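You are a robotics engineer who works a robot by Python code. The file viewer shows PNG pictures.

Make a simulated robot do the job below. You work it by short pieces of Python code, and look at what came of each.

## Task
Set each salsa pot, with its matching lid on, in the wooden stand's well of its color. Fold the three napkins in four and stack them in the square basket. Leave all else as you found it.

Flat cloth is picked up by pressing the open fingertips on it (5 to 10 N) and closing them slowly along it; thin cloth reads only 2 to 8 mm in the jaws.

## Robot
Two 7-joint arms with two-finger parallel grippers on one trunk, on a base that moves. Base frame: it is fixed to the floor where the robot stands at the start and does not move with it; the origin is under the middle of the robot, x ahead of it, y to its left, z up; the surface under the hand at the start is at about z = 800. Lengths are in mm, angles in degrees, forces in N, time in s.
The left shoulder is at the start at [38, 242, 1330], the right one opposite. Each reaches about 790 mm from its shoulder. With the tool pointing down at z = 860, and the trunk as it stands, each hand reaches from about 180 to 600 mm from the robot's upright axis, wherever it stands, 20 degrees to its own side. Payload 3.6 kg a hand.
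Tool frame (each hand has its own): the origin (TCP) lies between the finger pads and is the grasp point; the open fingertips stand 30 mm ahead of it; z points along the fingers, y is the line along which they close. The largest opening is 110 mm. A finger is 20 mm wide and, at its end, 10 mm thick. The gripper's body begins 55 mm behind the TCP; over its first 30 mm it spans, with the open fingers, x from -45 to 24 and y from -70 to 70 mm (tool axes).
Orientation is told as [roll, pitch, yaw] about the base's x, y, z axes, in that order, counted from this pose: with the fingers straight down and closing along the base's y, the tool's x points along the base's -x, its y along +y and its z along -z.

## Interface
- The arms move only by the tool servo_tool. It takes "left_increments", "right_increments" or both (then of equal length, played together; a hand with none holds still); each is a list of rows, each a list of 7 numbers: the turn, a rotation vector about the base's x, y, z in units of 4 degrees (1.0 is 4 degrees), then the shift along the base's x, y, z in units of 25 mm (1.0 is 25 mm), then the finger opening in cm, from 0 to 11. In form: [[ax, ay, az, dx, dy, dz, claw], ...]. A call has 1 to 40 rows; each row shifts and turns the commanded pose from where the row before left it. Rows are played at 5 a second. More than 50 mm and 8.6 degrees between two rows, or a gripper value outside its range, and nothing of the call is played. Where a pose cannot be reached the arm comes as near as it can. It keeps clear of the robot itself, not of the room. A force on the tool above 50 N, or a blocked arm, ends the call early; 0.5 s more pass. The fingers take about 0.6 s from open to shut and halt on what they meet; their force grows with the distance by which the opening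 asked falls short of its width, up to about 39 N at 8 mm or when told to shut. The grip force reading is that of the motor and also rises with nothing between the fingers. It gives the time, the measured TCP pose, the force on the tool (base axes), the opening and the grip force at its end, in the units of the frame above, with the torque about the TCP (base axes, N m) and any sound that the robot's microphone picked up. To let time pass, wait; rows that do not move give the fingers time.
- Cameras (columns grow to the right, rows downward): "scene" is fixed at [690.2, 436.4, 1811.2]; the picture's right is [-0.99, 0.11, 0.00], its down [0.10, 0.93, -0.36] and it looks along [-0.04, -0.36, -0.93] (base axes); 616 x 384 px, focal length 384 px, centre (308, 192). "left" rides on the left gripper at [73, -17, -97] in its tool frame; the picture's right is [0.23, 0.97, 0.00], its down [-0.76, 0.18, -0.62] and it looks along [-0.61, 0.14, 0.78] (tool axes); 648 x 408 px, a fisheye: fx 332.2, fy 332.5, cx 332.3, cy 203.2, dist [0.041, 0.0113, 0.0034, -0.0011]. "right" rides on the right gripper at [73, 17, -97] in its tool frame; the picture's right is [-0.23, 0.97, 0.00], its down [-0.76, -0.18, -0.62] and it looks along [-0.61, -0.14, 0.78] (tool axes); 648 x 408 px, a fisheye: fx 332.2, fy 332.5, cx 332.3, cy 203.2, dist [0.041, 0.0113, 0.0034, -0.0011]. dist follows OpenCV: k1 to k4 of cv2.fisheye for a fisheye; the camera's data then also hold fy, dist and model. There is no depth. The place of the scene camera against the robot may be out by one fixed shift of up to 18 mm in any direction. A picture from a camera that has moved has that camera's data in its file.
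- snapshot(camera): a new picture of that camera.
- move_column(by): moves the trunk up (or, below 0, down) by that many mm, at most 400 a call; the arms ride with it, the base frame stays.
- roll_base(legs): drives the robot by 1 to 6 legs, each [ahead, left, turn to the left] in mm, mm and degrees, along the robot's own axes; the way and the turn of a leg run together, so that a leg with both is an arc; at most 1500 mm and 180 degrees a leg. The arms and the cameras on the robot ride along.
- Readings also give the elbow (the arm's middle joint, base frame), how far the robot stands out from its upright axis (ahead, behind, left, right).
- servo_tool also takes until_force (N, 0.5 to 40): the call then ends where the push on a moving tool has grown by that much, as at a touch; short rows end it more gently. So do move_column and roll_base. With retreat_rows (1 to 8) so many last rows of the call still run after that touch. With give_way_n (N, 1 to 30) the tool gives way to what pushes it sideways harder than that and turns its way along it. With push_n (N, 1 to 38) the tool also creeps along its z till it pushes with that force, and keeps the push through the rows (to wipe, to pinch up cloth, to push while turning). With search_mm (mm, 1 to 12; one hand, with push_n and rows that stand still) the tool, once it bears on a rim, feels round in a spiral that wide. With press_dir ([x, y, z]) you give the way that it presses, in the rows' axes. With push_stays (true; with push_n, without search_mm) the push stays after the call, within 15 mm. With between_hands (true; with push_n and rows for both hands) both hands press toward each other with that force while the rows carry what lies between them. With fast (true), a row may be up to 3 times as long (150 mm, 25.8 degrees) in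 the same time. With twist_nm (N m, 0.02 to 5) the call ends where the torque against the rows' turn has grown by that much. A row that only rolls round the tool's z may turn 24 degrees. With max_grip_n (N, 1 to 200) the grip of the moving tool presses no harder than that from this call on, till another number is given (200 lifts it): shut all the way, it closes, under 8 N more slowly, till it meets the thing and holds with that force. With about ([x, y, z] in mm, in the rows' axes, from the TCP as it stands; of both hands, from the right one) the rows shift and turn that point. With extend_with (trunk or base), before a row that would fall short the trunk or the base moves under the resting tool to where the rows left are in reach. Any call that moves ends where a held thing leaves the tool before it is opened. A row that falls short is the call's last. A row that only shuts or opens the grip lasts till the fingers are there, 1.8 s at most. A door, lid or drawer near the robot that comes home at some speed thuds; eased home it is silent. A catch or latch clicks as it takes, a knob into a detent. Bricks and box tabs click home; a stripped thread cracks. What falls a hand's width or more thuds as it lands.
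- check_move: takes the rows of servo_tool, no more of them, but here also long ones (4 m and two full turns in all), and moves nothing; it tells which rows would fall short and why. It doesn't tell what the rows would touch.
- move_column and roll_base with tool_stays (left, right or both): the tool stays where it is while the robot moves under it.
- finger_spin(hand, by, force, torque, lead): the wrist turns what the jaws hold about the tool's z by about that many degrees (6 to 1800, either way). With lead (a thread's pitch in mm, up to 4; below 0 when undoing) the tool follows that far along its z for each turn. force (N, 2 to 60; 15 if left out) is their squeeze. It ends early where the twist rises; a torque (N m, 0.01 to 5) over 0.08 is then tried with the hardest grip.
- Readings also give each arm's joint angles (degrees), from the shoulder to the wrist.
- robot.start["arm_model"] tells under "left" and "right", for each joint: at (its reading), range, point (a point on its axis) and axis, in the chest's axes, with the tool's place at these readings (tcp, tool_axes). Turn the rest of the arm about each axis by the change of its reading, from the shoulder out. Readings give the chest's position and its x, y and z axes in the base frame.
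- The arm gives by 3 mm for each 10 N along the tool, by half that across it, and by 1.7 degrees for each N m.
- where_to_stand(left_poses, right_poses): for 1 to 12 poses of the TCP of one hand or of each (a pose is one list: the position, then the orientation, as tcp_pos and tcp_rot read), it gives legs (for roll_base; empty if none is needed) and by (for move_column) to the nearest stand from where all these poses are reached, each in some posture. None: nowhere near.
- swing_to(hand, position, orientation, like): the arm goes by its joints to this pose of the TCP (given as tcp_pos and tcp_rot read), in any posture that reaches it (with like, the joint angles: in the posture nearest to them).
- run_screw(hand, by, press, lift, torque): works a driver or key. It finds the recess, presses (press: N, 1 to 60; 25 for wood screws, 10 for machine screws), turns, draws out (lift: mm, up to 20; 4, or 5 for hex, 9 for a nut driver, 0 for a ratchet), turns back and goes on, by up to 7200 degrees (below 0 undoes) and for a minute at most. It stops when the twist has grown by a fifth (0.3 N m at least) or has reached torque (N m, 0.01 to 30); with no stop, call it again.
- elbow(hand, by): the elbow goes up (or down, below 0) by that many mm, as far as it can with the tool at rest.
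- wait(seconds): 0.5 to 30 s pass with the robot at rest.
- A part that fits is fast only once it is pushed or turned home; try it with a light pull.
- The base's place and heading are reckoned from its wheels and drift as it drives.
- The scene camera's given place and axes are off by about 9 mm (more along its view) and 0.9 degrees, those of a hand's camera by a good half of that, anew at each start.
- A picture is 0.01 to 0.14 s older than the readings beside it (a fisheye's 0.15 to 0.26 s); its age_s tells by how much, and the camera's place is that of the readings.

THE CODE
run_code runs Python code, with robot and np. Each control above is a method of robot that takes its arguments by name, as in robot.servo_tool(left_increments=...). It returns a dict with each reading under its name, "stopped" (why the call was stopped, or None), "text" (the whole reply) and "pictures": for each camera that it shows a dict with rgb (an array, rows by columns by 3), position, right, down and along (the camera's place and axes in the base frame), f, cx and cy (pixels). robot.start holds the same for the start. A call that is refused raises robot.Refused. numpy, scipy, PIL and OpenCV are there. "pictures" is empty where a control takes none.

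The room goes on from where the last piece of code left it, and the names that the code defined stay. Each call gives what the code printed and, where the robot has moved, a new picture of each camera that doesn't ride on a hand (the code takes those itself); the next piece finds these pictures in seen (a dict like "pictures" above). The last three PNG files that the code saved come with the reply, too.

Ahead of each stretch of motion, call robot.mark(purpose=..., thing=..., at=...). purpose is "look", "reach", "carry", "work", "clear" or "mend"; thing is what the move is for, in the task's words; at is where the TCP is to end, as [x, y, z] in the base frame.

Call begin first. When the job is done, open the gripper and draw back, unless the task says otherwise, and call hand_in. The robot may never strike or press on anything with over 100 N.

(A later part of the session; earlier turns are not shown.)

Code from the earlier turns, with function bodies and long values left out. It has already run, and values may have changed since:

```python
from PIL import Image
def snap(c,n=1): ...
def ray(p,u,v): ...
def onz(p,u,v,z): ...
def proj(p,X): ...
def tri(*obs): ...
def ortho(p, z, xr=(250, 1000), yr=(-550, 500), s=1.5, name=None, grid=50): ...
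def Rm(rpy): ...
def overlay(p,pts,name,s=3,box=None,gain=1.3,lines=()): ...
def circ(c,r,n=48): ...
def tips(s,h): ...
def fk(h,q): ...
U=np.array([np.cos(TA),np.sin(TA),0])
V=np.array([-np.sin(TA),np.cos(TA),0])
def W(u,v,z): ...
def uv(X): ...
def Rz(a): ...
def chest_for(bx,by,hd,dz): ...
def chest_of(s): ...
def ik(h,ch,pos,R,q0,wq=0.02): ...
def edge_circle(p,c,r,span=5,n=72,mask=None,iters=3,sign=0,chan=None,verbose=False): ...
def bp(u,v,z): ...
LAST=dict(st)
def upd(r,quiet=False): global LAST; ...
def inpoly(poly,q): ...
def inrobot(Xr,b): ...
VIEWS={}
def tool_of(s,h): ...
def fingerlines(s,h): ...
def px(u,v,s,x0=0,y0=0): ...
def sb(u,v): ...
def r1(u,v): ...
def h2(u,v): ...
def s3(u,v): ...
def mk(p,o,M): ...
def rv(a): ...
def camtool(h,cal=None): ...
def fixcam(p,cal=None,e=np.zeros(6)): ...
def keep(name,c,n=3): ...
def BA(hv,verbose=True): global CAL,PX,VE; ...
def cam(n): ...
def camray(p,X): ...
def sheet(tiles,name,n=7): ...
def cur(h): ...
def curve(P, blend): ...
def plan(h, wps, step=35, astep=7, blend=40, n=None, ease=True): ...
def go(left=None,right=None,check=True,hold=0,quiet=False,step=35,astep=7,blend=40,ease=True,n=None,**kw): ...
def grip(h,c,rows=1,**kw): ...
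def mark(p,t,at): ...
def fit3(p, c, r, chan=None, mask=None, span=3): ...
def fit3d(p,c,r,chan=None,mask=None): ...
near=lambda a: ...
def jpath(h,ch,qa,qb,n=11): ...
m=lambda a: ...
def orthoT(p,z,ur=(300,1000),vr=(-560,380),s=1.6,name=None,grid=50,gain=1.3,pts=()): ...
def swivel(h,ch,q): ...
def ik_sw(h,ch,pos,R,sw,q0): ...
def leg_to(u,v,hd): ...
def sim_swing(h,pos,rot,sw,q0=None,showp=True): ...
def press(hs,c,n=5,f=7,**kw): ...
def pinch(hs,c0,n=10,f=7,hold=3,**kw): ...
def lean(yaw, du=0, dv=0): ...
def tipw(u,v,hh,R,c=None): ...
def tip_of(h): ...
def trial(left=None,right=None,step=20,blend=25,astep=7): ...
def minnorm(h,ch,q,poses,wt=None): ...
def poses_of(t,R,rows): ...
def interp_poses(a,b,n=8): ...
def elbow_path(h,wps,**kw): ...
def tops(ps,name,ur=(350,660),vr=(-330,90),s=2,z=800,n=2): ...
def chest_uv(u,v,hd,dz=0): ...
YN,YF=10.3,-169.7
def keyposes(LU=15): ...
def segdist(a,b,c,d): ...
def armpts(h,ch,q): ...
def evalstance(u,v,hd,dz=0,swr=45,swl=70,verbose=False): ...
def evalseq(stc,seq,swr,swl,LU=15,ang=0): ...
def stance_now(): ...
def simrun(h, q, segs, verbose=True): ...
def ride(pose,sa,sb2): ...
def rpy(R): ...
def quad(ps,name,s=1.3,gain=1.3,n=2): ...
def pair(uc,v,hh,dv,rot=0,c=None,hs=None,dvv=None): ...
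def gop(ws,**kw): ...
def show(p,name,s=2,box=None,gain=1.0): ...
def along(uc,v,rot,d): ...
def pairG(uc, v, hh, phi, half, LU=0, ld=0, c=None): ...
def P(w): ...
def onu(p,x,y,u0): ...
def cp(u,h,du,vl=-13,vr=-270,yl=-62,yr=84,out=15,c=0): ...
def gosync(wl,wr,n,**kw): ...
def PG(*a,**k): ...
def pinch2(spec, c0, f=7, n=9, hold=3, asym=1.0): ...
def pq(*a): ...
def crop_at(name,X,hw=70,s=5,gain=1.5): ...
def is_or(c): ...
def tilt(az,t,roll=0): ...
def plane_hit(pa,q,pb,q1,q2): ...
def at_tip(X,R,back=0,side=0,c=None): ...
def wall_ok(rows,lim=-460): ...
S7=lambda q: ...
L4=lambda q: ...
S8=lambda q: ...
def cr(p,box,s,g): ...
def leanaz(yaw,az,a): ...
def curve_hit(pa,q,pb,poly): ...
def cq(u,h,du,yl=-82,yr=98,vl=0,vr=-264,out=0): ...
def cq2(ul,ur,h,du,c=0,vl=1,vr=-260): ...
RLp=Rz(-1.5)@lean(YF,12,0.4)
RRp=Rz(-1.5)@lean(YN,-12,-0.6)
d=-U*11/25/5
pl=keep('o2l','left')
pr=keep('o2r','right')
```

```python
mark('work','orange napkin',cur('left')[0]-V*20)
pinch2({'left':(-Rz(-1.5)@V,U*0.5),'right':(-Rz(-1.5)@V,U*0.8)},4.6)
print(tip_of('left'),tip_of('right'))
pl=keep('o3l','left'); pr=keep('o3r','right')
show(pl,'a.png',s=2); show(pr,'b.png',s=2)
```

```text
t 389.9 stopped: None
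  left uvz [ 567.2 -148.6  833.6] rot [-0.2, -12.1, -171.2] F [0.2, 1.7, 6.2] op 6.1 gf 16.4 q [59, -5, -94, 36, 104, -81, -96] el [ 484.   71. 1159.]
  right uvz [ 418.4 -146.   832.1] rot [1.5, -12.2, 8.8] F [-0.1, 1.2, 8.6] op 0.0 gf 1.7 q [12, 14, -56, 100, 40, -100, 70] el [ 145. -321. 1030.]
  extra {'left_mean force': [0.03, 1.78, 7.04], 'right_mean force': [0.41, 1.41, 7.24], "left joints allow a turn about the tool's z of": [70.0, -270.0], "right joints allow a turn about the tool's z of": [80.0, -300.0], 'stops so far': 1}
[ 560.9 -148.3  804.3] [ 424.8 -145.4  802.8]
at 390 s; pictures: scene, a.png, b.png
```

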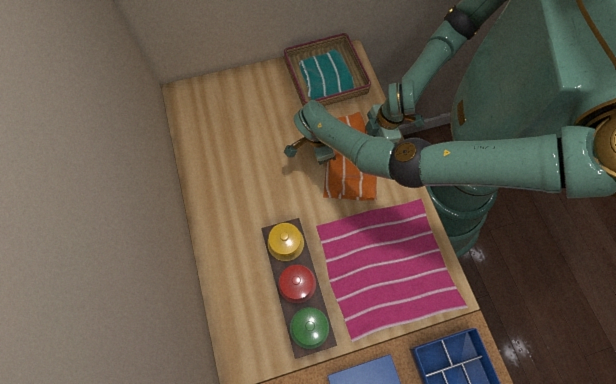

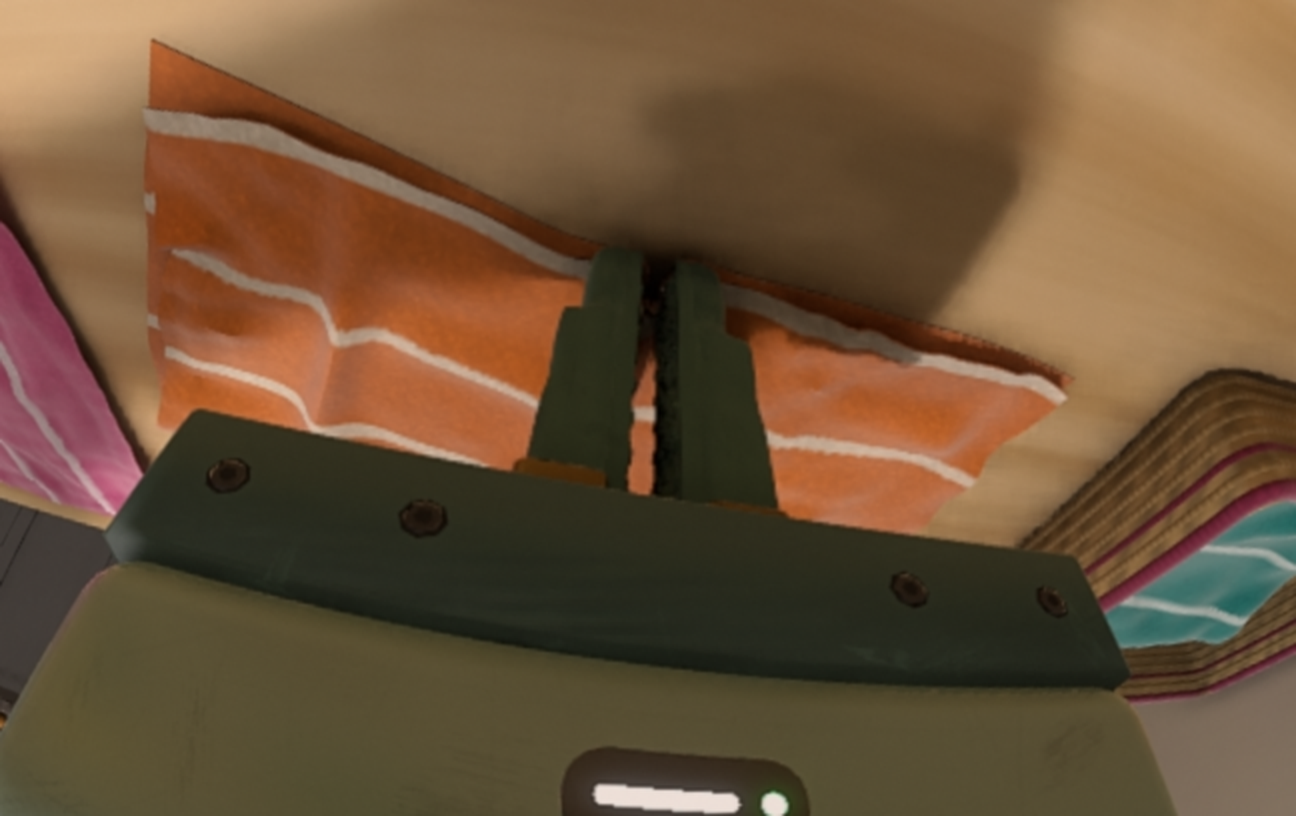

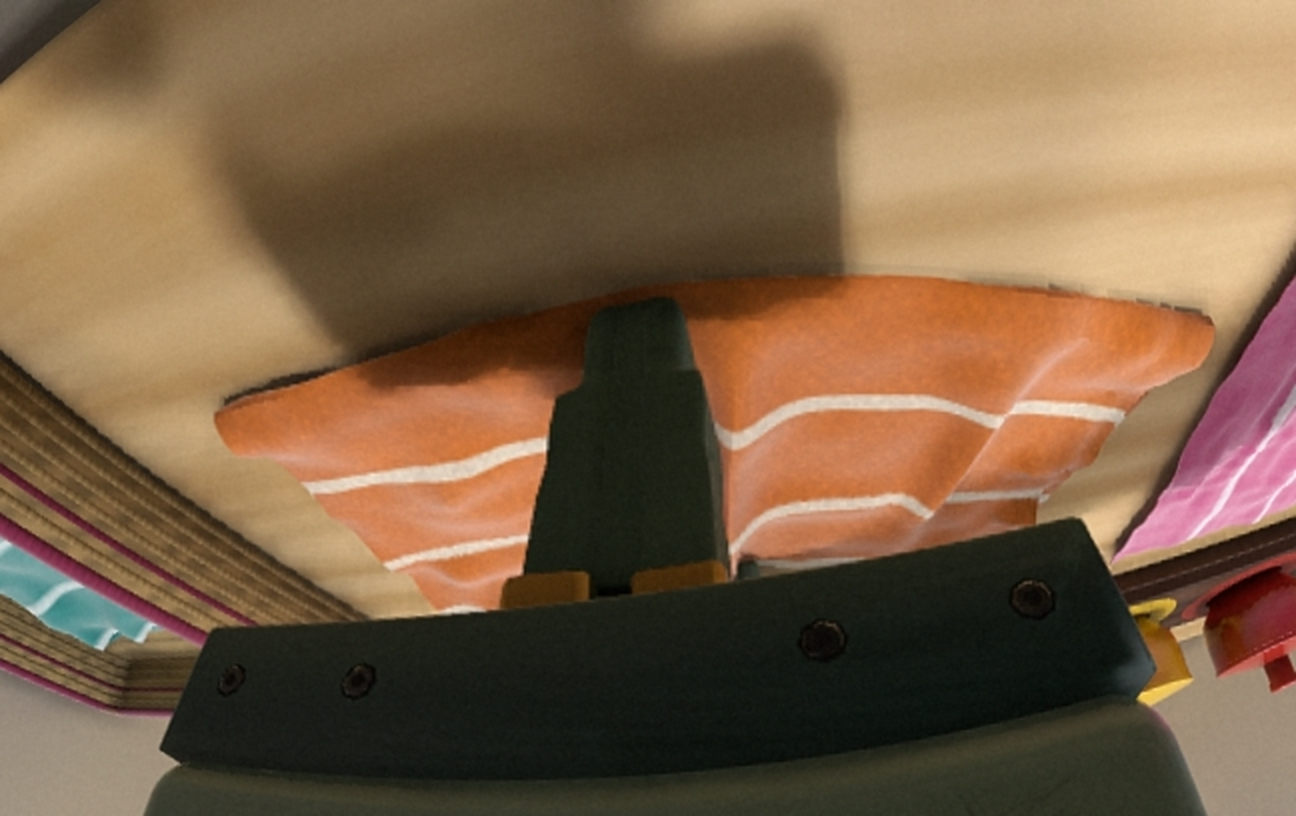

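```python
names=[k for k in VIEWS if k.startswith('r_')]
for k in names:
    s=VIEWS[k]['state']; t,R=tool_of(s,'right')
    print(k,s['clock'],np.round(uv(t+R[:,2]*30),1),s['right_tcp_rot'],s['right_opening'],s['right_grip_force'],s['right_contact_force'])
```

```text
r_a 182.8 [ 385.  -219.9  818.3] [-0.3, -0.1, 100.5] 1.9 39.6 [0.3, 0.0, 0.1]
r_b 186.9 [ 608.7 -251.9  870.7] [0.1, -0.2, 70.3] 47.0 0.1 [0.2, 0.0, 0.2]
r_c 188.4 [ 607.2 -257.9  808. ] [0.1, 0.2, 70.2] 34.9 0.0 [0.2, 0.0, 0.5]
r_d 197.1 [ 607.2 -257.   800.5] [-0.1, 0.0, 70.1] 1.9 7.4 [0.3, 0.1, 5.5]
r_e 198.9 [ 596.7 -257.   907.8] [2.2, -4.3, 78.2] 1.6 6.3 [0.4, 0.0, 0.1]
r_f 201.2 [ 611.7 -262.  1125. ] [-15.6, -20.1, 86.6] 1.6 6.1 [0.3, 1.8, 0.4]
r_g 206.5 [ 414.7 -269.3  939. ] [1.0, -4.0, 84.0] 1.6 5.7 [0.1, 1.5, 0.3]
r_h 209.8 [ 568.  -230.6  827.3] [13.7, -4.9, 64.6] 1.6 6.3 [0.0, -0.1, 0.4]
r_i 213.9 [ 534.6 -234.5  905.2] [5.3, -6.3, 59.9] 40.6 0.0 [0.3, -0.3, 0.4]
r_j 217.8 [ 425.6 -115.6  854.5] [-0.1, -11.8, 20.1] 46.7 0.2 [0.5, -0.2, 0.3]
r_k 221.1 [ 422.6 -121.6  801.7] [0.3, -12.3, 22.5] 46.1 0.0 [-0.6, -4.5, 10.0]
r_m 224.1 [ 426.8 -138.1  801.6] [1.6, -12.7, 22.2] 1.6 11.4 [-2.7, 3.4, 8.3]
r_n 226.2 [ 427.  -143.3  861.1] [-0.7, -11.7, 20.6] 1.6 12.0 [0.4, -0.1, 0.6]
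r_o 228.7 [ 406.  -223.4  989.7] [-0.1, -12.0, 12.0] 1.6 11.5 [0.5, -0.1, 0.3]
r_p 236.9 [ 406.9 -224.6  989.9] [0.0, -12.0, 11.3] 1.6 11.2 [0.6, -0.4, 0.5]
r_q 242.0 [ 403.  -477.   823.3] [-19.3, -11.7, 14.3] 1.6 12.0 [0.7, -0.2, 0.6]
r_r 246.0 [ 398.2 -442.   915. ] [-10.4, -11.8, 13.4] 36.2 0.1 [0.4, -0.7, 0.5]
r_s 248.3 [ 420.3 -234.   979.4] [-0.1, -18.1, 18.1] 33.3 0.1 [0.2, -0.6, 0.5]
r_u 260.1 [ 420.4 -234.7  979.1] [0.0, -18.1, 18.1] 33.3 0.1 [0.4, -0.5, 0.6]
r_v 263.5 [ 420.4 -234.5  979.2] [-0.1, -18.1, 18.2] 33.3 0.0 [0.4, -0.4, 0.6]
r_w 273.8 [ 487.8 -200.1 1015. ] [0.3, -50.0, 25.9] 33.3 0.0 [0.8, -0.4, 0.8]
r_x 276.6 [ 554.3 -200.9 1008.1] [-0.2, -63.9, 35.2] 30.4 0.0 [0.7, -0.6, 1.1]
r_y 278.2 [ 608.6 -159.   976.6] [-0.5, -64.2, 47.0] 27.2 0.0 [0.7, -0.5, 1.3]
r_z 281.1 [ 603.  -185.8  997.9] [-0.4, -55.8, 51.4] 1.6 38.6 [0.9, 0.1, 1.0]
r_A 289.7 [ 625.4 -184.2 1209.7] [-20.0, -24.8, 79.7] 1.6 39.0 [-0.1, 2.4, -6.7]
r_B 295.8 [ 625.6 -185.1 1212.3] [-20.1, -25.1, 79.6] 1.6 39.4 [0.7, -0.2, 0.6]
r_C 303.5 [ 625.6 -185.2 1212.3] [-20.1, -25.1, 79.6] 1.6 38.8 [0.8, -0.1, 0.5]
r_D 311.6 [ 614.1 -195.8 1217.5] [-9.8, 18.5, 178.3] 1.6 38.4 [1.0, -0.2, 0.6]
r_E 319.7 [ 572.  -202.6 1222. ] [-0.5, 19.4, -86.3] 1.6 39.3 [0.7, 0.0, 0.1]
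r_G 333.6 [ 572.  -202.1 1221.9] [14.1, 13.6, -39.2] 1.6 39.2 [0.6, 0.0, 0.1]
r_H 333.6 [ 572.  -202.1 1221.9] [14.1, 13.6, -39.2] 1.6 39.2 [0.6, 0.0, 0.1]
r_I 343.6 [ 580.7 -184.5 1219.8] [31.0, -0.9, 13.9] 1.6 38.7 [0.7, 0.0, 0.3]
r_M 358.8 [ 613.1 -260.  1130.4] [-18.4, -10.9, 91.8] 1.6 38.8 [0.7, -0.3, 0.6]
r_N 363.0 [ 597.8 -267.8 1122.3] [-12.0, -0.9, 98.2] 1.6 39.1 [0.7, 0.8, 0.2]
r_O 366.9 [ 418.3 -263.4  936.4] [-0.2, 0.4, 97.8] 1.6 39.3 [0.8, 0.1, 0.3]
r_P 370.1 [ 542.6 -260.6  810.9] [17.1, 0.0, 99.0] 1.6 39.0 [0.1, 0.5, 0.6]
r_Q 375.9 [ 527.4 -260.3  810.9] [16.5, 0.2, 99.0] 1.6 39.3 [0.3, 0.5, 0.3]
r_R 380.9 [ 434.2 -128.2  855.8] [-0.1, -12.1, 10.4] 44.8 0.1 [0.9, -0.2, 0.5]
r_S 384.8 [ 426.7 -124.3  802.9] [0.4, -12.4, 9.0] 45.1 0.3 [2.8, -0.2, 9.1]
at 390 s; pictures: none, as the robot has not moved
```

```python
ims=[Image.fromarray(np.clip(VIEWS[k]['rgb']*1.3,0,255).astype(np.uint8)).crop((130,80,520,320)).resize((780,480),Image.LANCZOS) for k in ('r_k','r_m','o2r','o3r')]
S=Image.new('RGB',(1560,960))
for i,im in enumerate(ims): S.paste(im,((i%2)*780,(i//2)*480))
S.save('a.png')
ps=keep('o3s','scene')
tops([ps,VIEWS['o3l'],VIEWS['o3r']],'b.png',ur=(350,660),vr=(-330,90),s=2,z=803,n=2)
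```

```text
at 390 s; pictures: a.png, b.png
```

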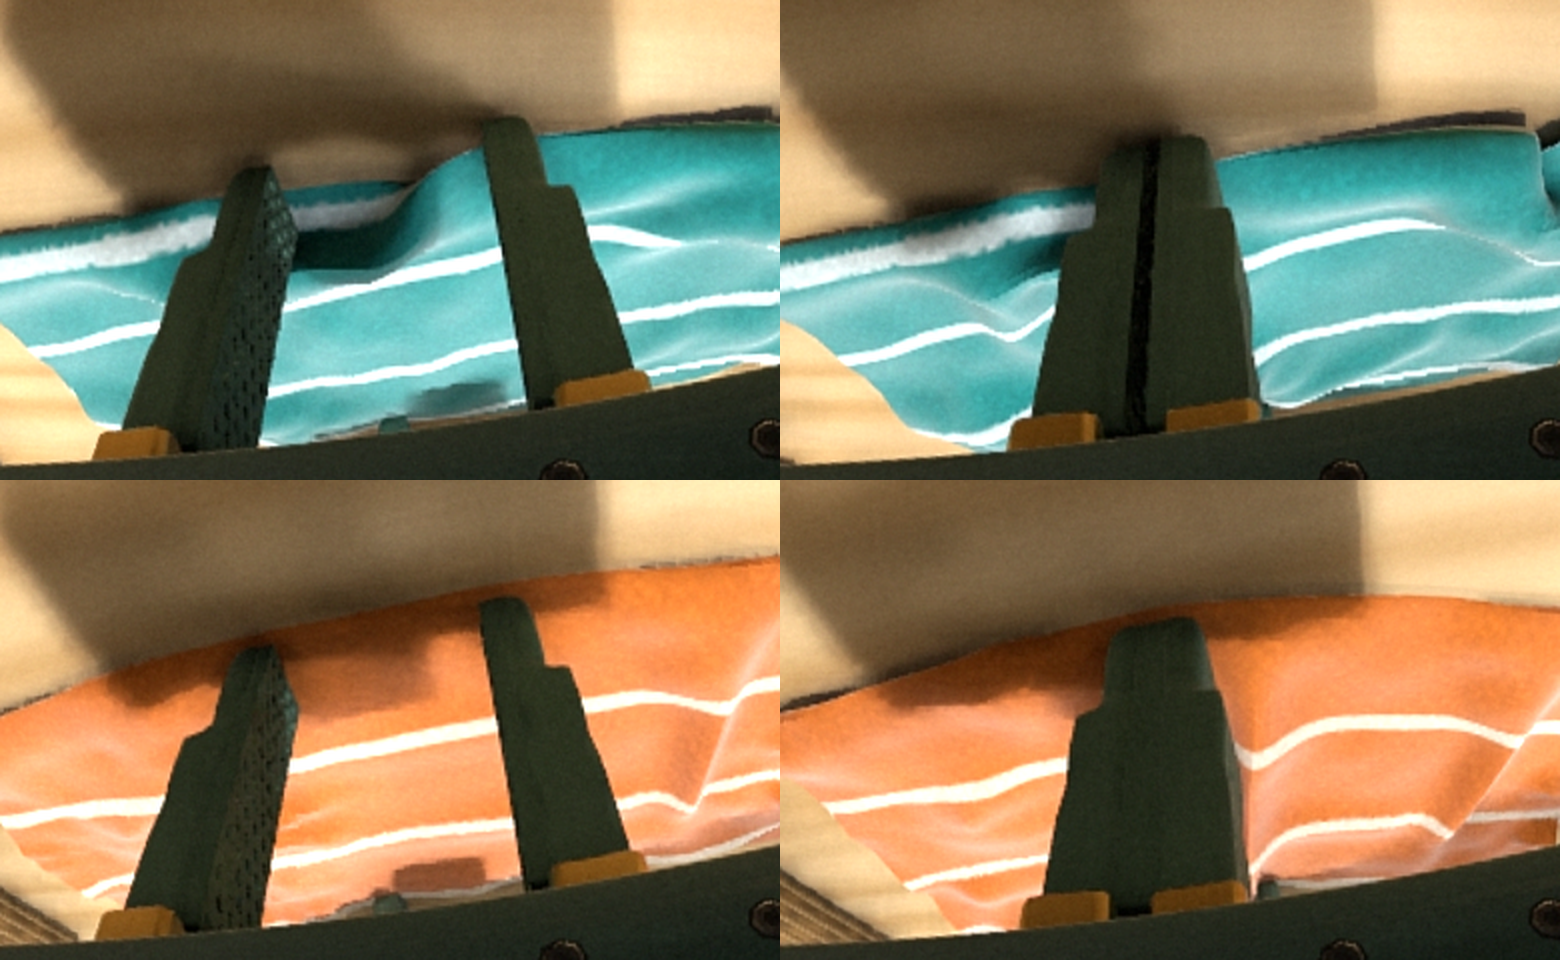

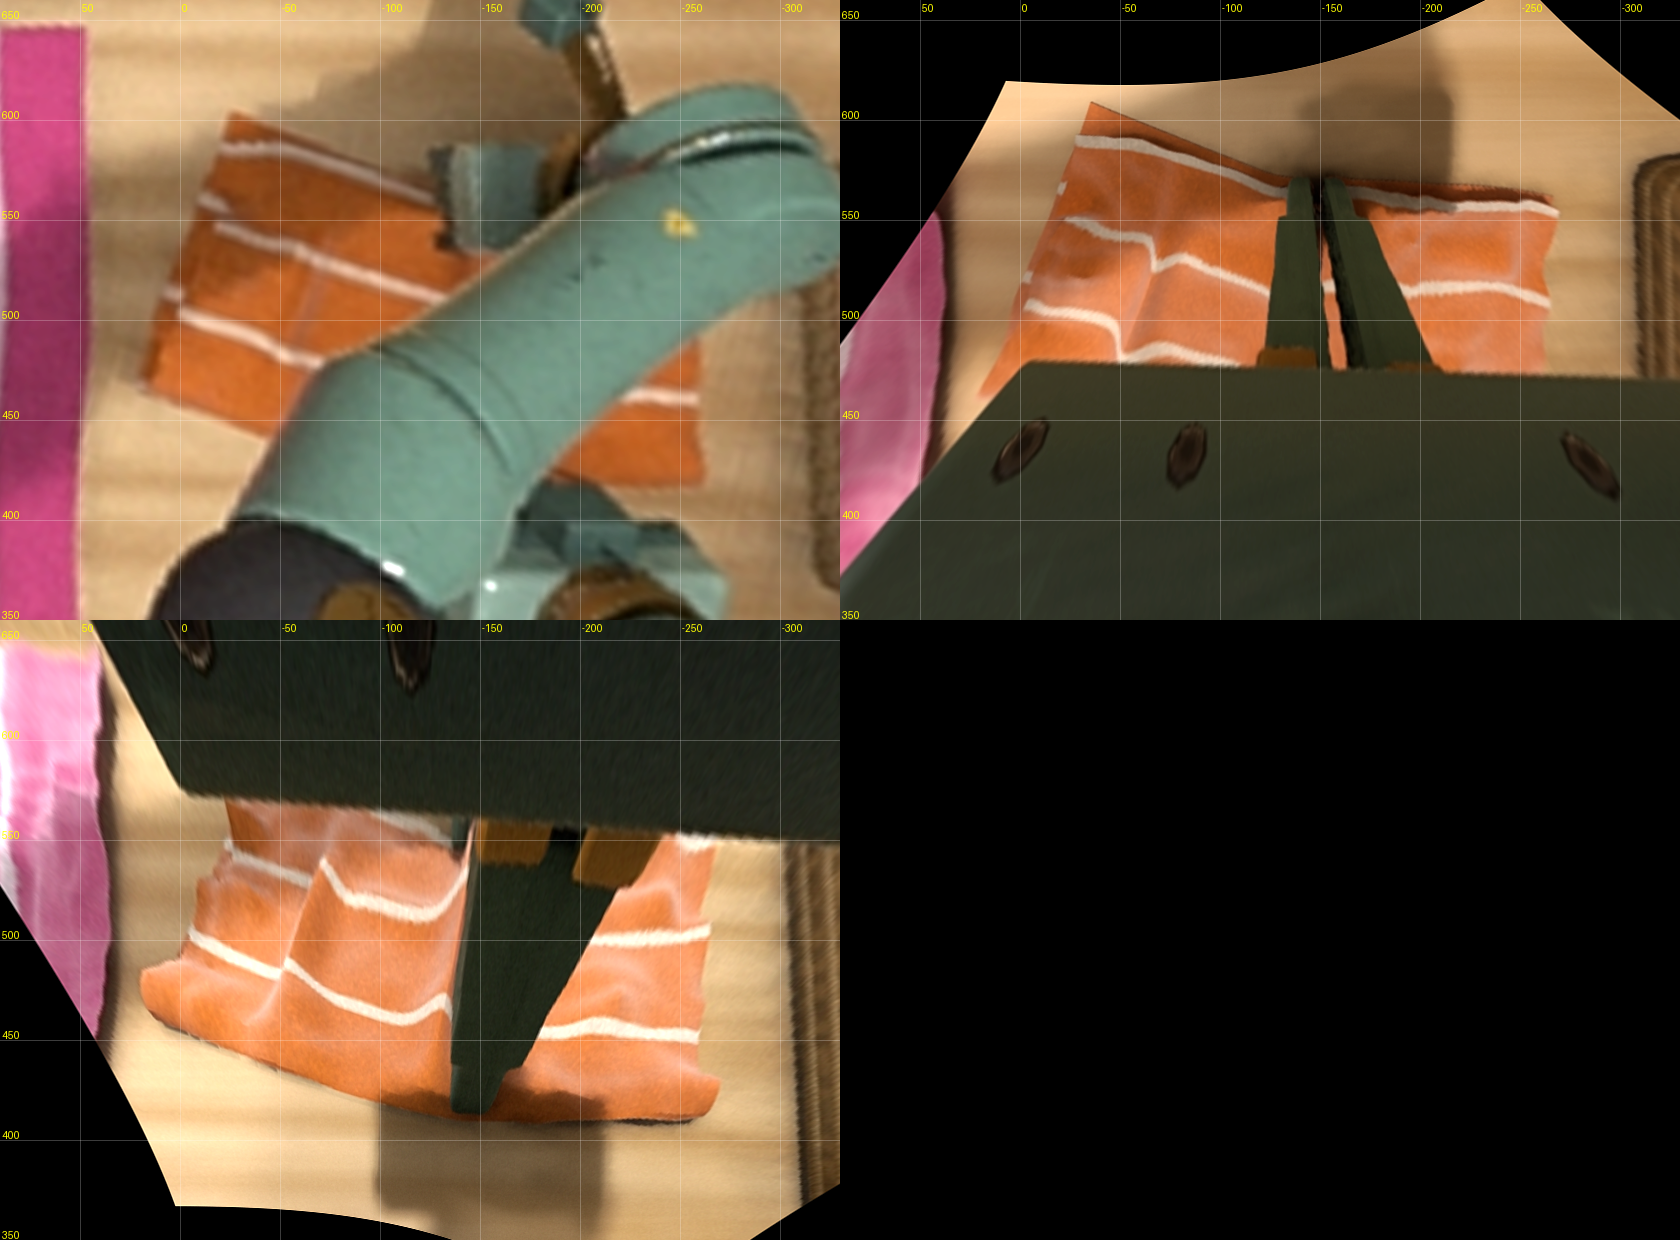

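```python
RR2=Rz(-10)@lean(YN,-12,-0.3)
mark('mend','orange napkin',tipw(423.5,-122,3,RR2)[0])
go(right=[tipw(424.8,-145,13,RRp,0.0),tipw(423.5,-122,13,RR2,5.6)],n=5,blend=5)
r=robot.servo_tool(right_increments=[[0,0,0,0,0,0,5.6]]*2); upd(r); print(r['right_wrist_torque'],r.get('right_mean force'))
pr=keep('o4r','right'); show(pr,'a.png',s=2,gain=1.3)
tops([pr],'b.png',ur=(370,560),vr=(-300,50),s=4,z=803,n=1); print(tip_of('right'))
```

```text
t 391.3 stopped: None
  left uvz [ 567.2 -149.1  833.6] rot [-0.3, -12.0, -171.3] F [0.8, 0.8, 6.9] op 2.2 gf 39.2 q [59, -5, -94, 36, 104, -82, -96] el [ 483.   70. 1159.]
  right uvz [ 417.8 -121.6  839.4] rot [0.1, -11.7, 0.2] F [0.8, -0.1, 0.3] op 55.7 gf 0.0 q [9, 8, -55, 99, 36, -107, 80] el [ 145. -284. 1024.]
  extra {"right joints allow a turn about the tool's z of": [50.0, -310.0], 'stops so far': 1}
t 391.8 stopped: None
  left uvz [ 567.2 -149.1  833.6] rot [-0.3, -12.0, -171.3] F [1.0, 1.0, 7.1] op 2.2 gf 39.0 q [59, -5, -94, 36, 104, -81, -96] el [ 483.   70. 1159.]
  right uvz [ 417.8 -121.8  839.4] rot [0.2, -11.7, 0.2] F [0.7, -0.2, 0.2] op 55.7 gf 0.0 q [9, 8, -55, 99, 36, -106, 80] el [ 145. -284. 1024.]
  extra {'left_mean force': [0.99, 1.04, 7.07], 'right_mean force': [0.76, -0.14, 0.24], "right joints allow a turn about the tool's z of": [50.0, -310.0], 'stops so far': 1}
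[0.02, 0.09, 0.02] [0.76, -0.14, 0.24]
[ 423.8 -122.7  810. ]
at 392 s; pictures: scene, a.png, b.png
```

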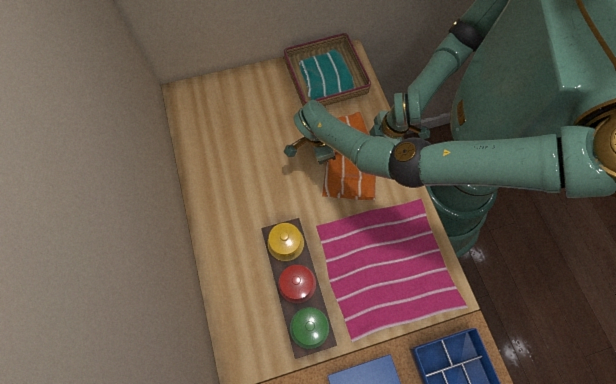

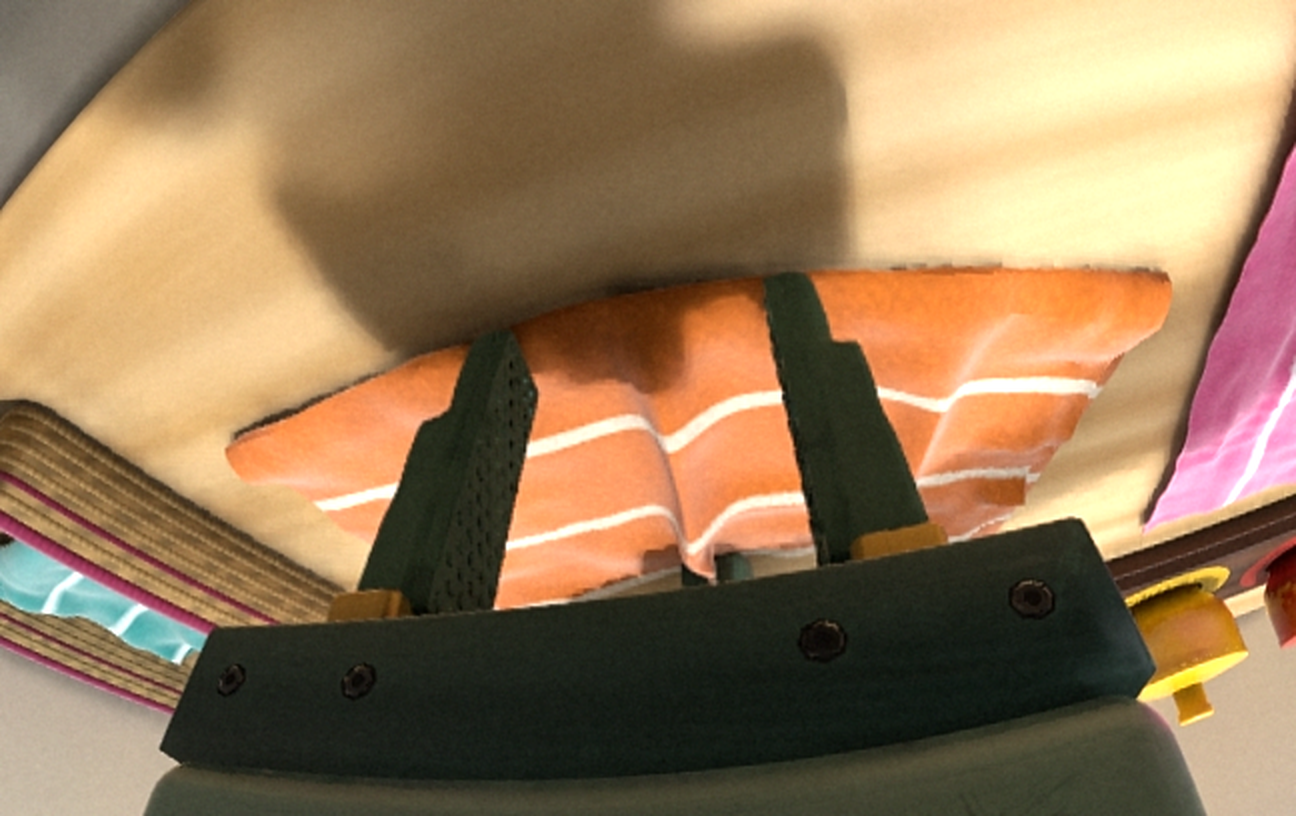

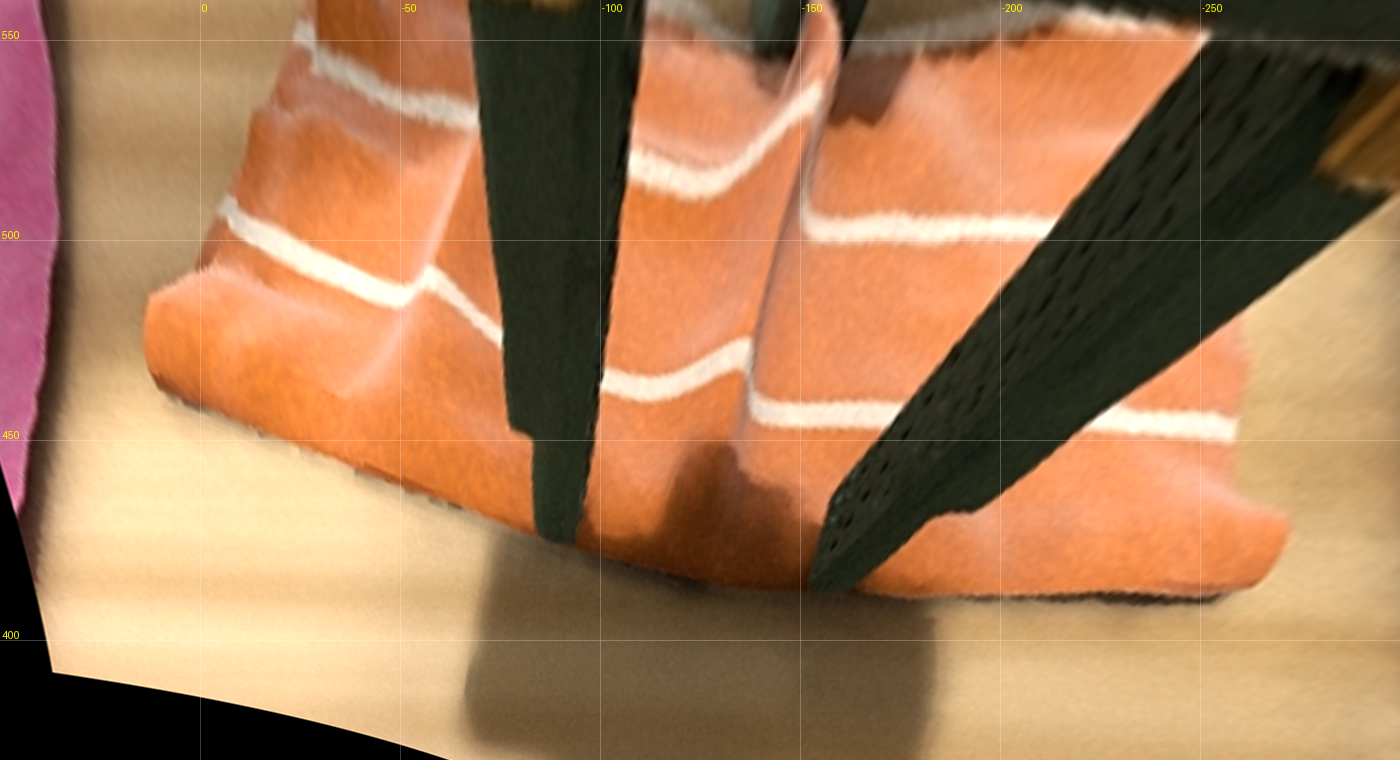

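```python
go(right=[tipw(420.5,-123,6,RR2,5.6)],n=1)
r=press(['right'],5.6,n=5,f=9)
print(tip_of('right'))
pr=keep('o5r','right'); show(pr,'a.png',s=3,box=(130,80,520,320),gain=1.3)
```

```text
t 392.5 stopped: None
  left uvz [ 567.2 -149.1  833.6] rot [-0.3, -12.0, -171.3] F [0.9, 1.3, 7.4] op 2.2 gf 38.8 q [59, -5, -94, 36, 104, -82, -96] el [ 483.   70. 1159.]
  right uvz [ 414.2 -122.3  835.6] rot [0.1, -11.8, 0.2] F [0.6, 0.0, 0.3] op 55.7 gf 0.1 q [9, 9, -55, 99, 35, -106, 80] el [ 141. -286. 1023.]
  extra {"right joints allow a turn about the tool's z of": [50.0, -310.0], 'stops so far': 1}
t 393.6 stopped: None
  left uvz [ 566.9 -149.2  833.5] rot [-0.3, -12.0, -171.3] F [1.6, 1.0, 6.5] op 2.2 gf 38.9 q [59, -5, -94, 36, 104, -81, -96] el [ 483.   70. 1159.]
  right uvz [ 415.2 -122.6  831.1] rot [0.2, -11.7, 0.2] F [-0.9, -1.4, 9.3] op 55.4 gf 0.1 q [9, 9, -56, 98, 35, -104, 80] el [ 143. -286. 1024.]
  extra {'left_mean force': [1.4, 0.98, 6.76], 'right_mean force': [-0.61, -0.83, 5.79], "right joints allow a turn about the tool's z of": [50.0, -310.0], 'stops so far': 1}
[('right', [0.0, 0.15, 0.05])]
[ 421.2 -123.6  801.7]
at 394 s; pictures: scene, a.png
```

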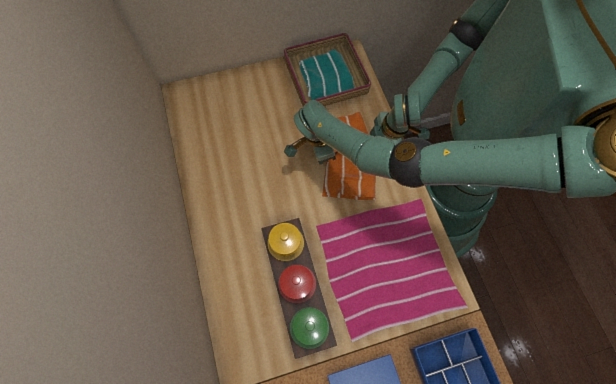

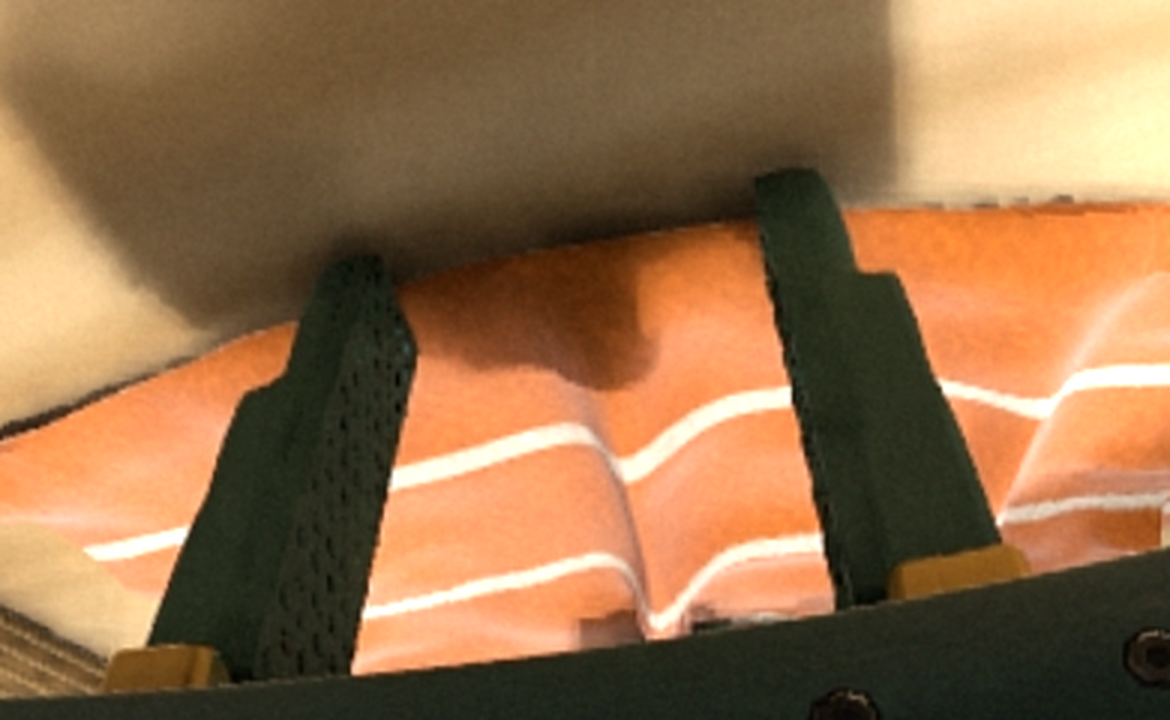

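```python
RR3=Rz(-10)@lean(YN,-4,-0.3)
mark('work','orange napkin',tipw(421.5,-123.5,2,RR3)[0])
print(robot.check_move(right_increments=[[*(np.array(Rz(-10)@V)*2),0.16,0,0,5.6]])['text'][:300])
go(right=[tipw(421.8,-123.6,2.2,RR3,5.6)],n=3,hold=2,push_n=9)
print(LAST['right_wrist_torque'],tip_of('right'))
pr=keep('o6r','right'); show(pr,'a.png',s=3,box=(130,80,520,320),gain=1.3)
```

```text
every row is in reach
t 394.8 stopped: None
  left uvz [ 566.9 -149.2  833.5] rot [-0.2, -12.0, -171.3] F [1.7, 0.8, 6.8] op 2.2 gf 39.1 q [59, -5, -94, 36, 104, -81, -96] el [ 483.   70. 1159.]
  right uvz [ 419.9 -123.1  830.6] rot [0.2, -4.6, 0.2] F [-1.3, -1.1, 9.2] op 55.7 gf 0.1 q [11, 5, -51, 94, 43, -111, 79] el [ 159. -273. 1025.]
  extra {'left_mean force': [1.53, 0.66, 6.43], 'right_mean force': [-0.91, -0.91, 8.74], "right joints allow a turn about the tool's z of": [40.0, -290.0], 'stops so far': 1}
[-0.08, 0.11, 0.01] [ 422.3 -123.4  800.7]
at 395 s; pictures: scene, a.png
```

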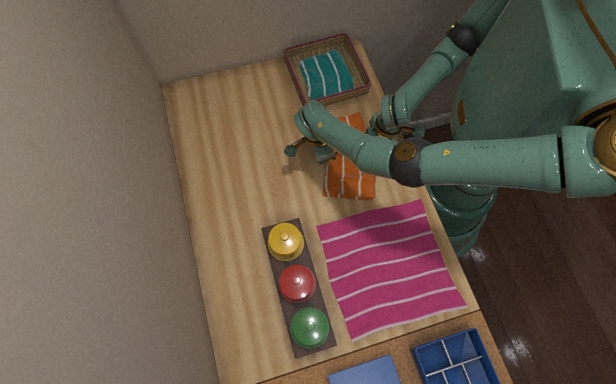

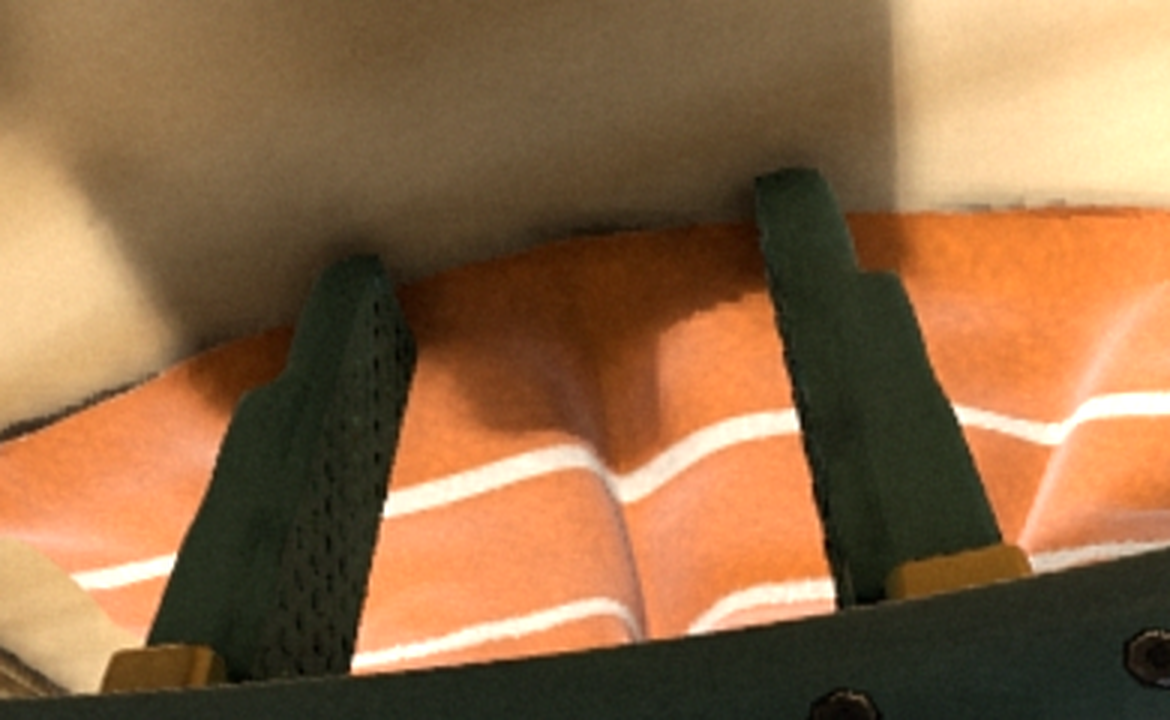

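```python
pinch2({'right':(V*0,np.array([-0.2,0,0]))},5.6,f=9.5,n=11)
print(LAST['right_wrist_torque'],tip_of('right'))
pl=keep('o7l','left'); pr=keep('o7r','right')
show(pl,'a.png',s=2,gain=1.2); show(pr,'b.png',s=2,gain=1.2)
```

```text
t 405.2 stopped: None
  left uvz [ 567.  -149.2  833.5] rot [-0.3, -12.0, -171.3] F [1.2, 0.8, 6.9] op 2.2 gf 38.7 q [59, -5, -94, 36, 104, -81, -96] el [ 483.   70. 1159.]
  right uvz [ 420.5 -123.3  830.9] rot [0.2, -4.5, 0.4] F [0.8, -1.2, 9.1] op 2.9 gf 11.9 q [11, 5, -51, 94, 43, -111, 78] el [ 159. -272. 1025.]
  extra {'left_mean force': [1.38, 0.82, 6.66], 'right_mean force': [0.5, -0.87, 9.43], "right joints allow a turn about the tool's z of": [40.0, -290.0], 'stops so far': 1}
[-0.08, 0.06, 0.03] [ 422.9 -123.6  801. ]
at 405 s; pictures: scene, a.png, b.png
```

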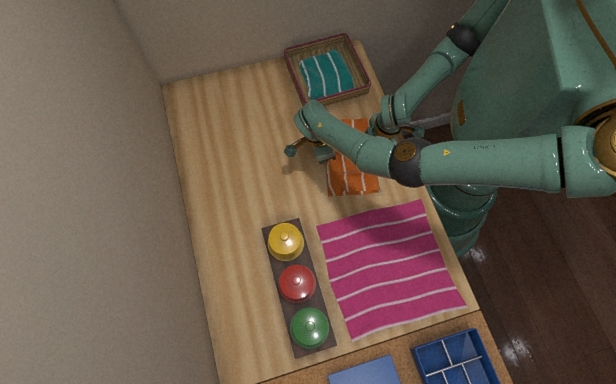

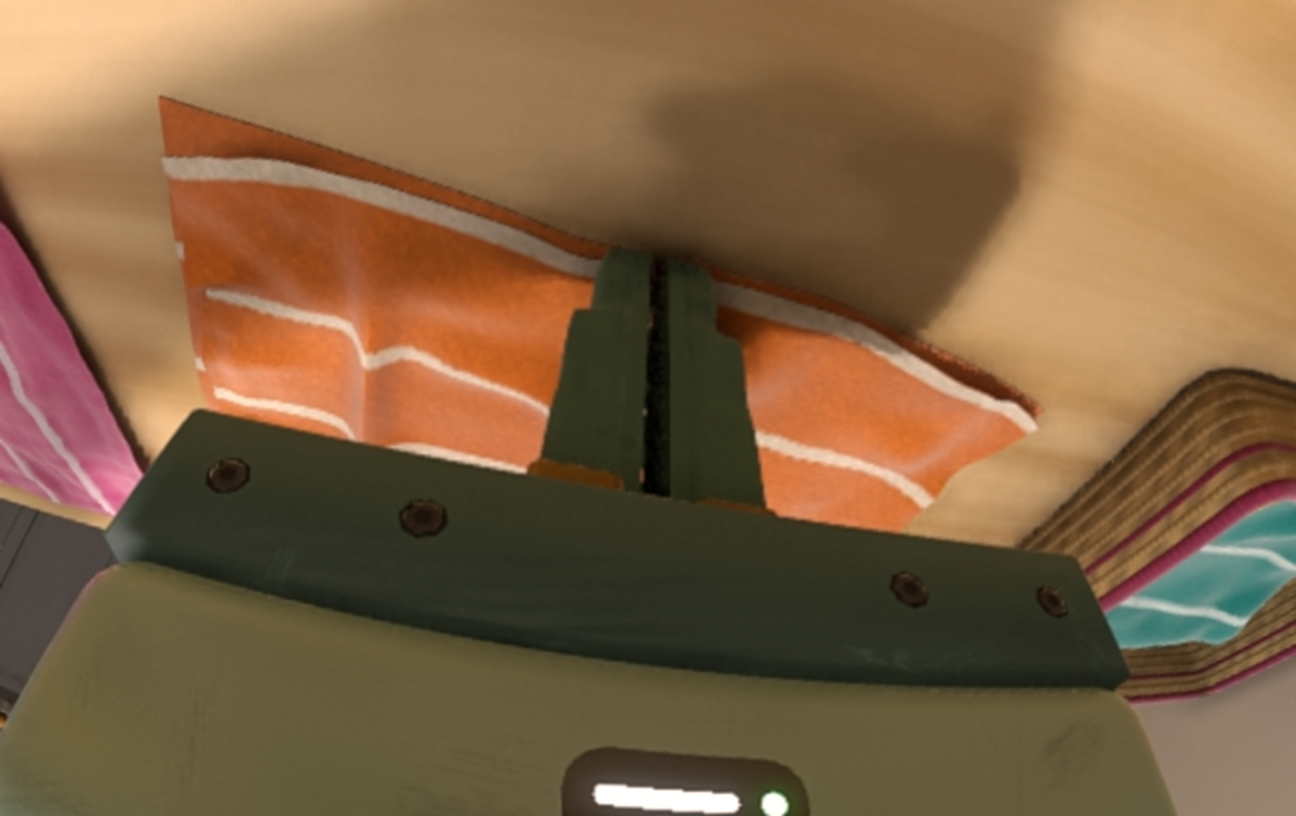

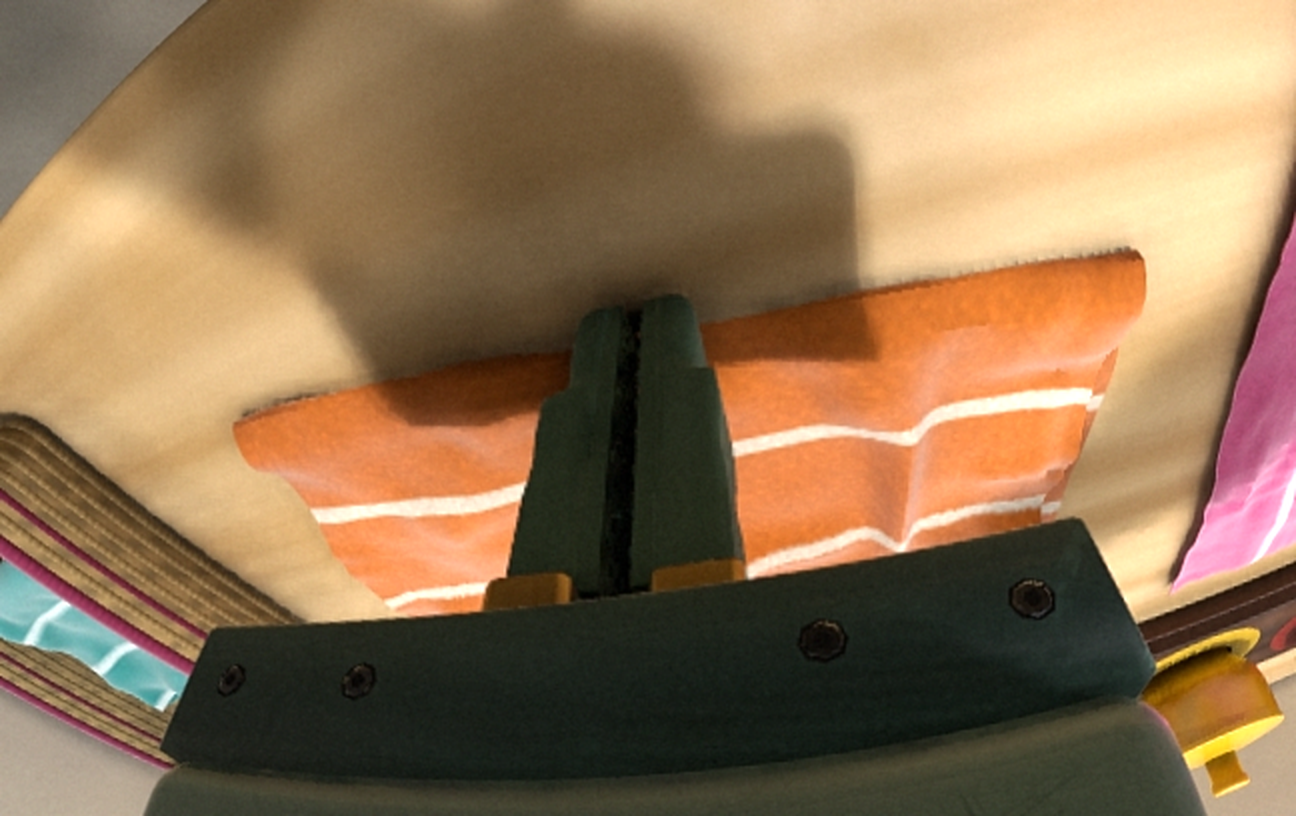

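```python
def pairG2(uc,v,hh,phi,half,LL,LR,ld=0,c=None,yl=0,yr=0):
    out={}
    for h,sg,Y,L_,y_ in(('right',-1,YN,LR,yr),('left',1,YF,LL,yl)):
        o=Rz(phi)@np.array([sg*half,0,0]); out[h]=tipw(uc+o[0],v+o[1],hh,Rz(phi+y_)@lean(Y,sg*L_,-ld),c)
    return out
a=pairG2(491.8,-136.4,25,-10,69.8,12,5,0,0,yl=7,yr=0)
b=pairG2(491,-138,65,-6,69,12,8,0,0,yl=3,yr=0)
mark('carry','orange napkin',b['right'][0])
gosync([a['left'],b['left']],[a['right'],b['right']],7)
print(tip_of('left'),tip_of('right'))
pl=keep('o8l','left'); pr=keep('o8r','right')
show(pl,'a.png',s=2,gain=1.2); show(pr,'b.png',s=2,gain=1.2)
```

```text
t 407.0 stopped: None
  left uvz [ 566.  -144.9  892.3] rot [0.2, -12.1, -172.3] F [1.1, -0.1, 0.1] op 2.2 gf 39.1 q [65, 4, -94, 57, 107, -88, -83] el [ 519.  110. 1184.]
  right uvz [ 418.3 -130.7  890.7] rot [0.1, -7.6, 4.1] F [0.8, -0.2, 0.2] op 2.9 gf 10.9 q [8, 5, -48, 107, 48, -126, 80] el [ 145. -268. 1022.]
  extra {"left joints allow a turn about the tool's z of": [90.0, -270.0], "right joints allow a turn about the tool's z of": [30.0, -290.0], 'stops so far': 1}
[ 559.7 -144.8  863. ] [ 422.2 -131.1  861. ]
at 407 s; pictures: scene, a.png, b.png
```

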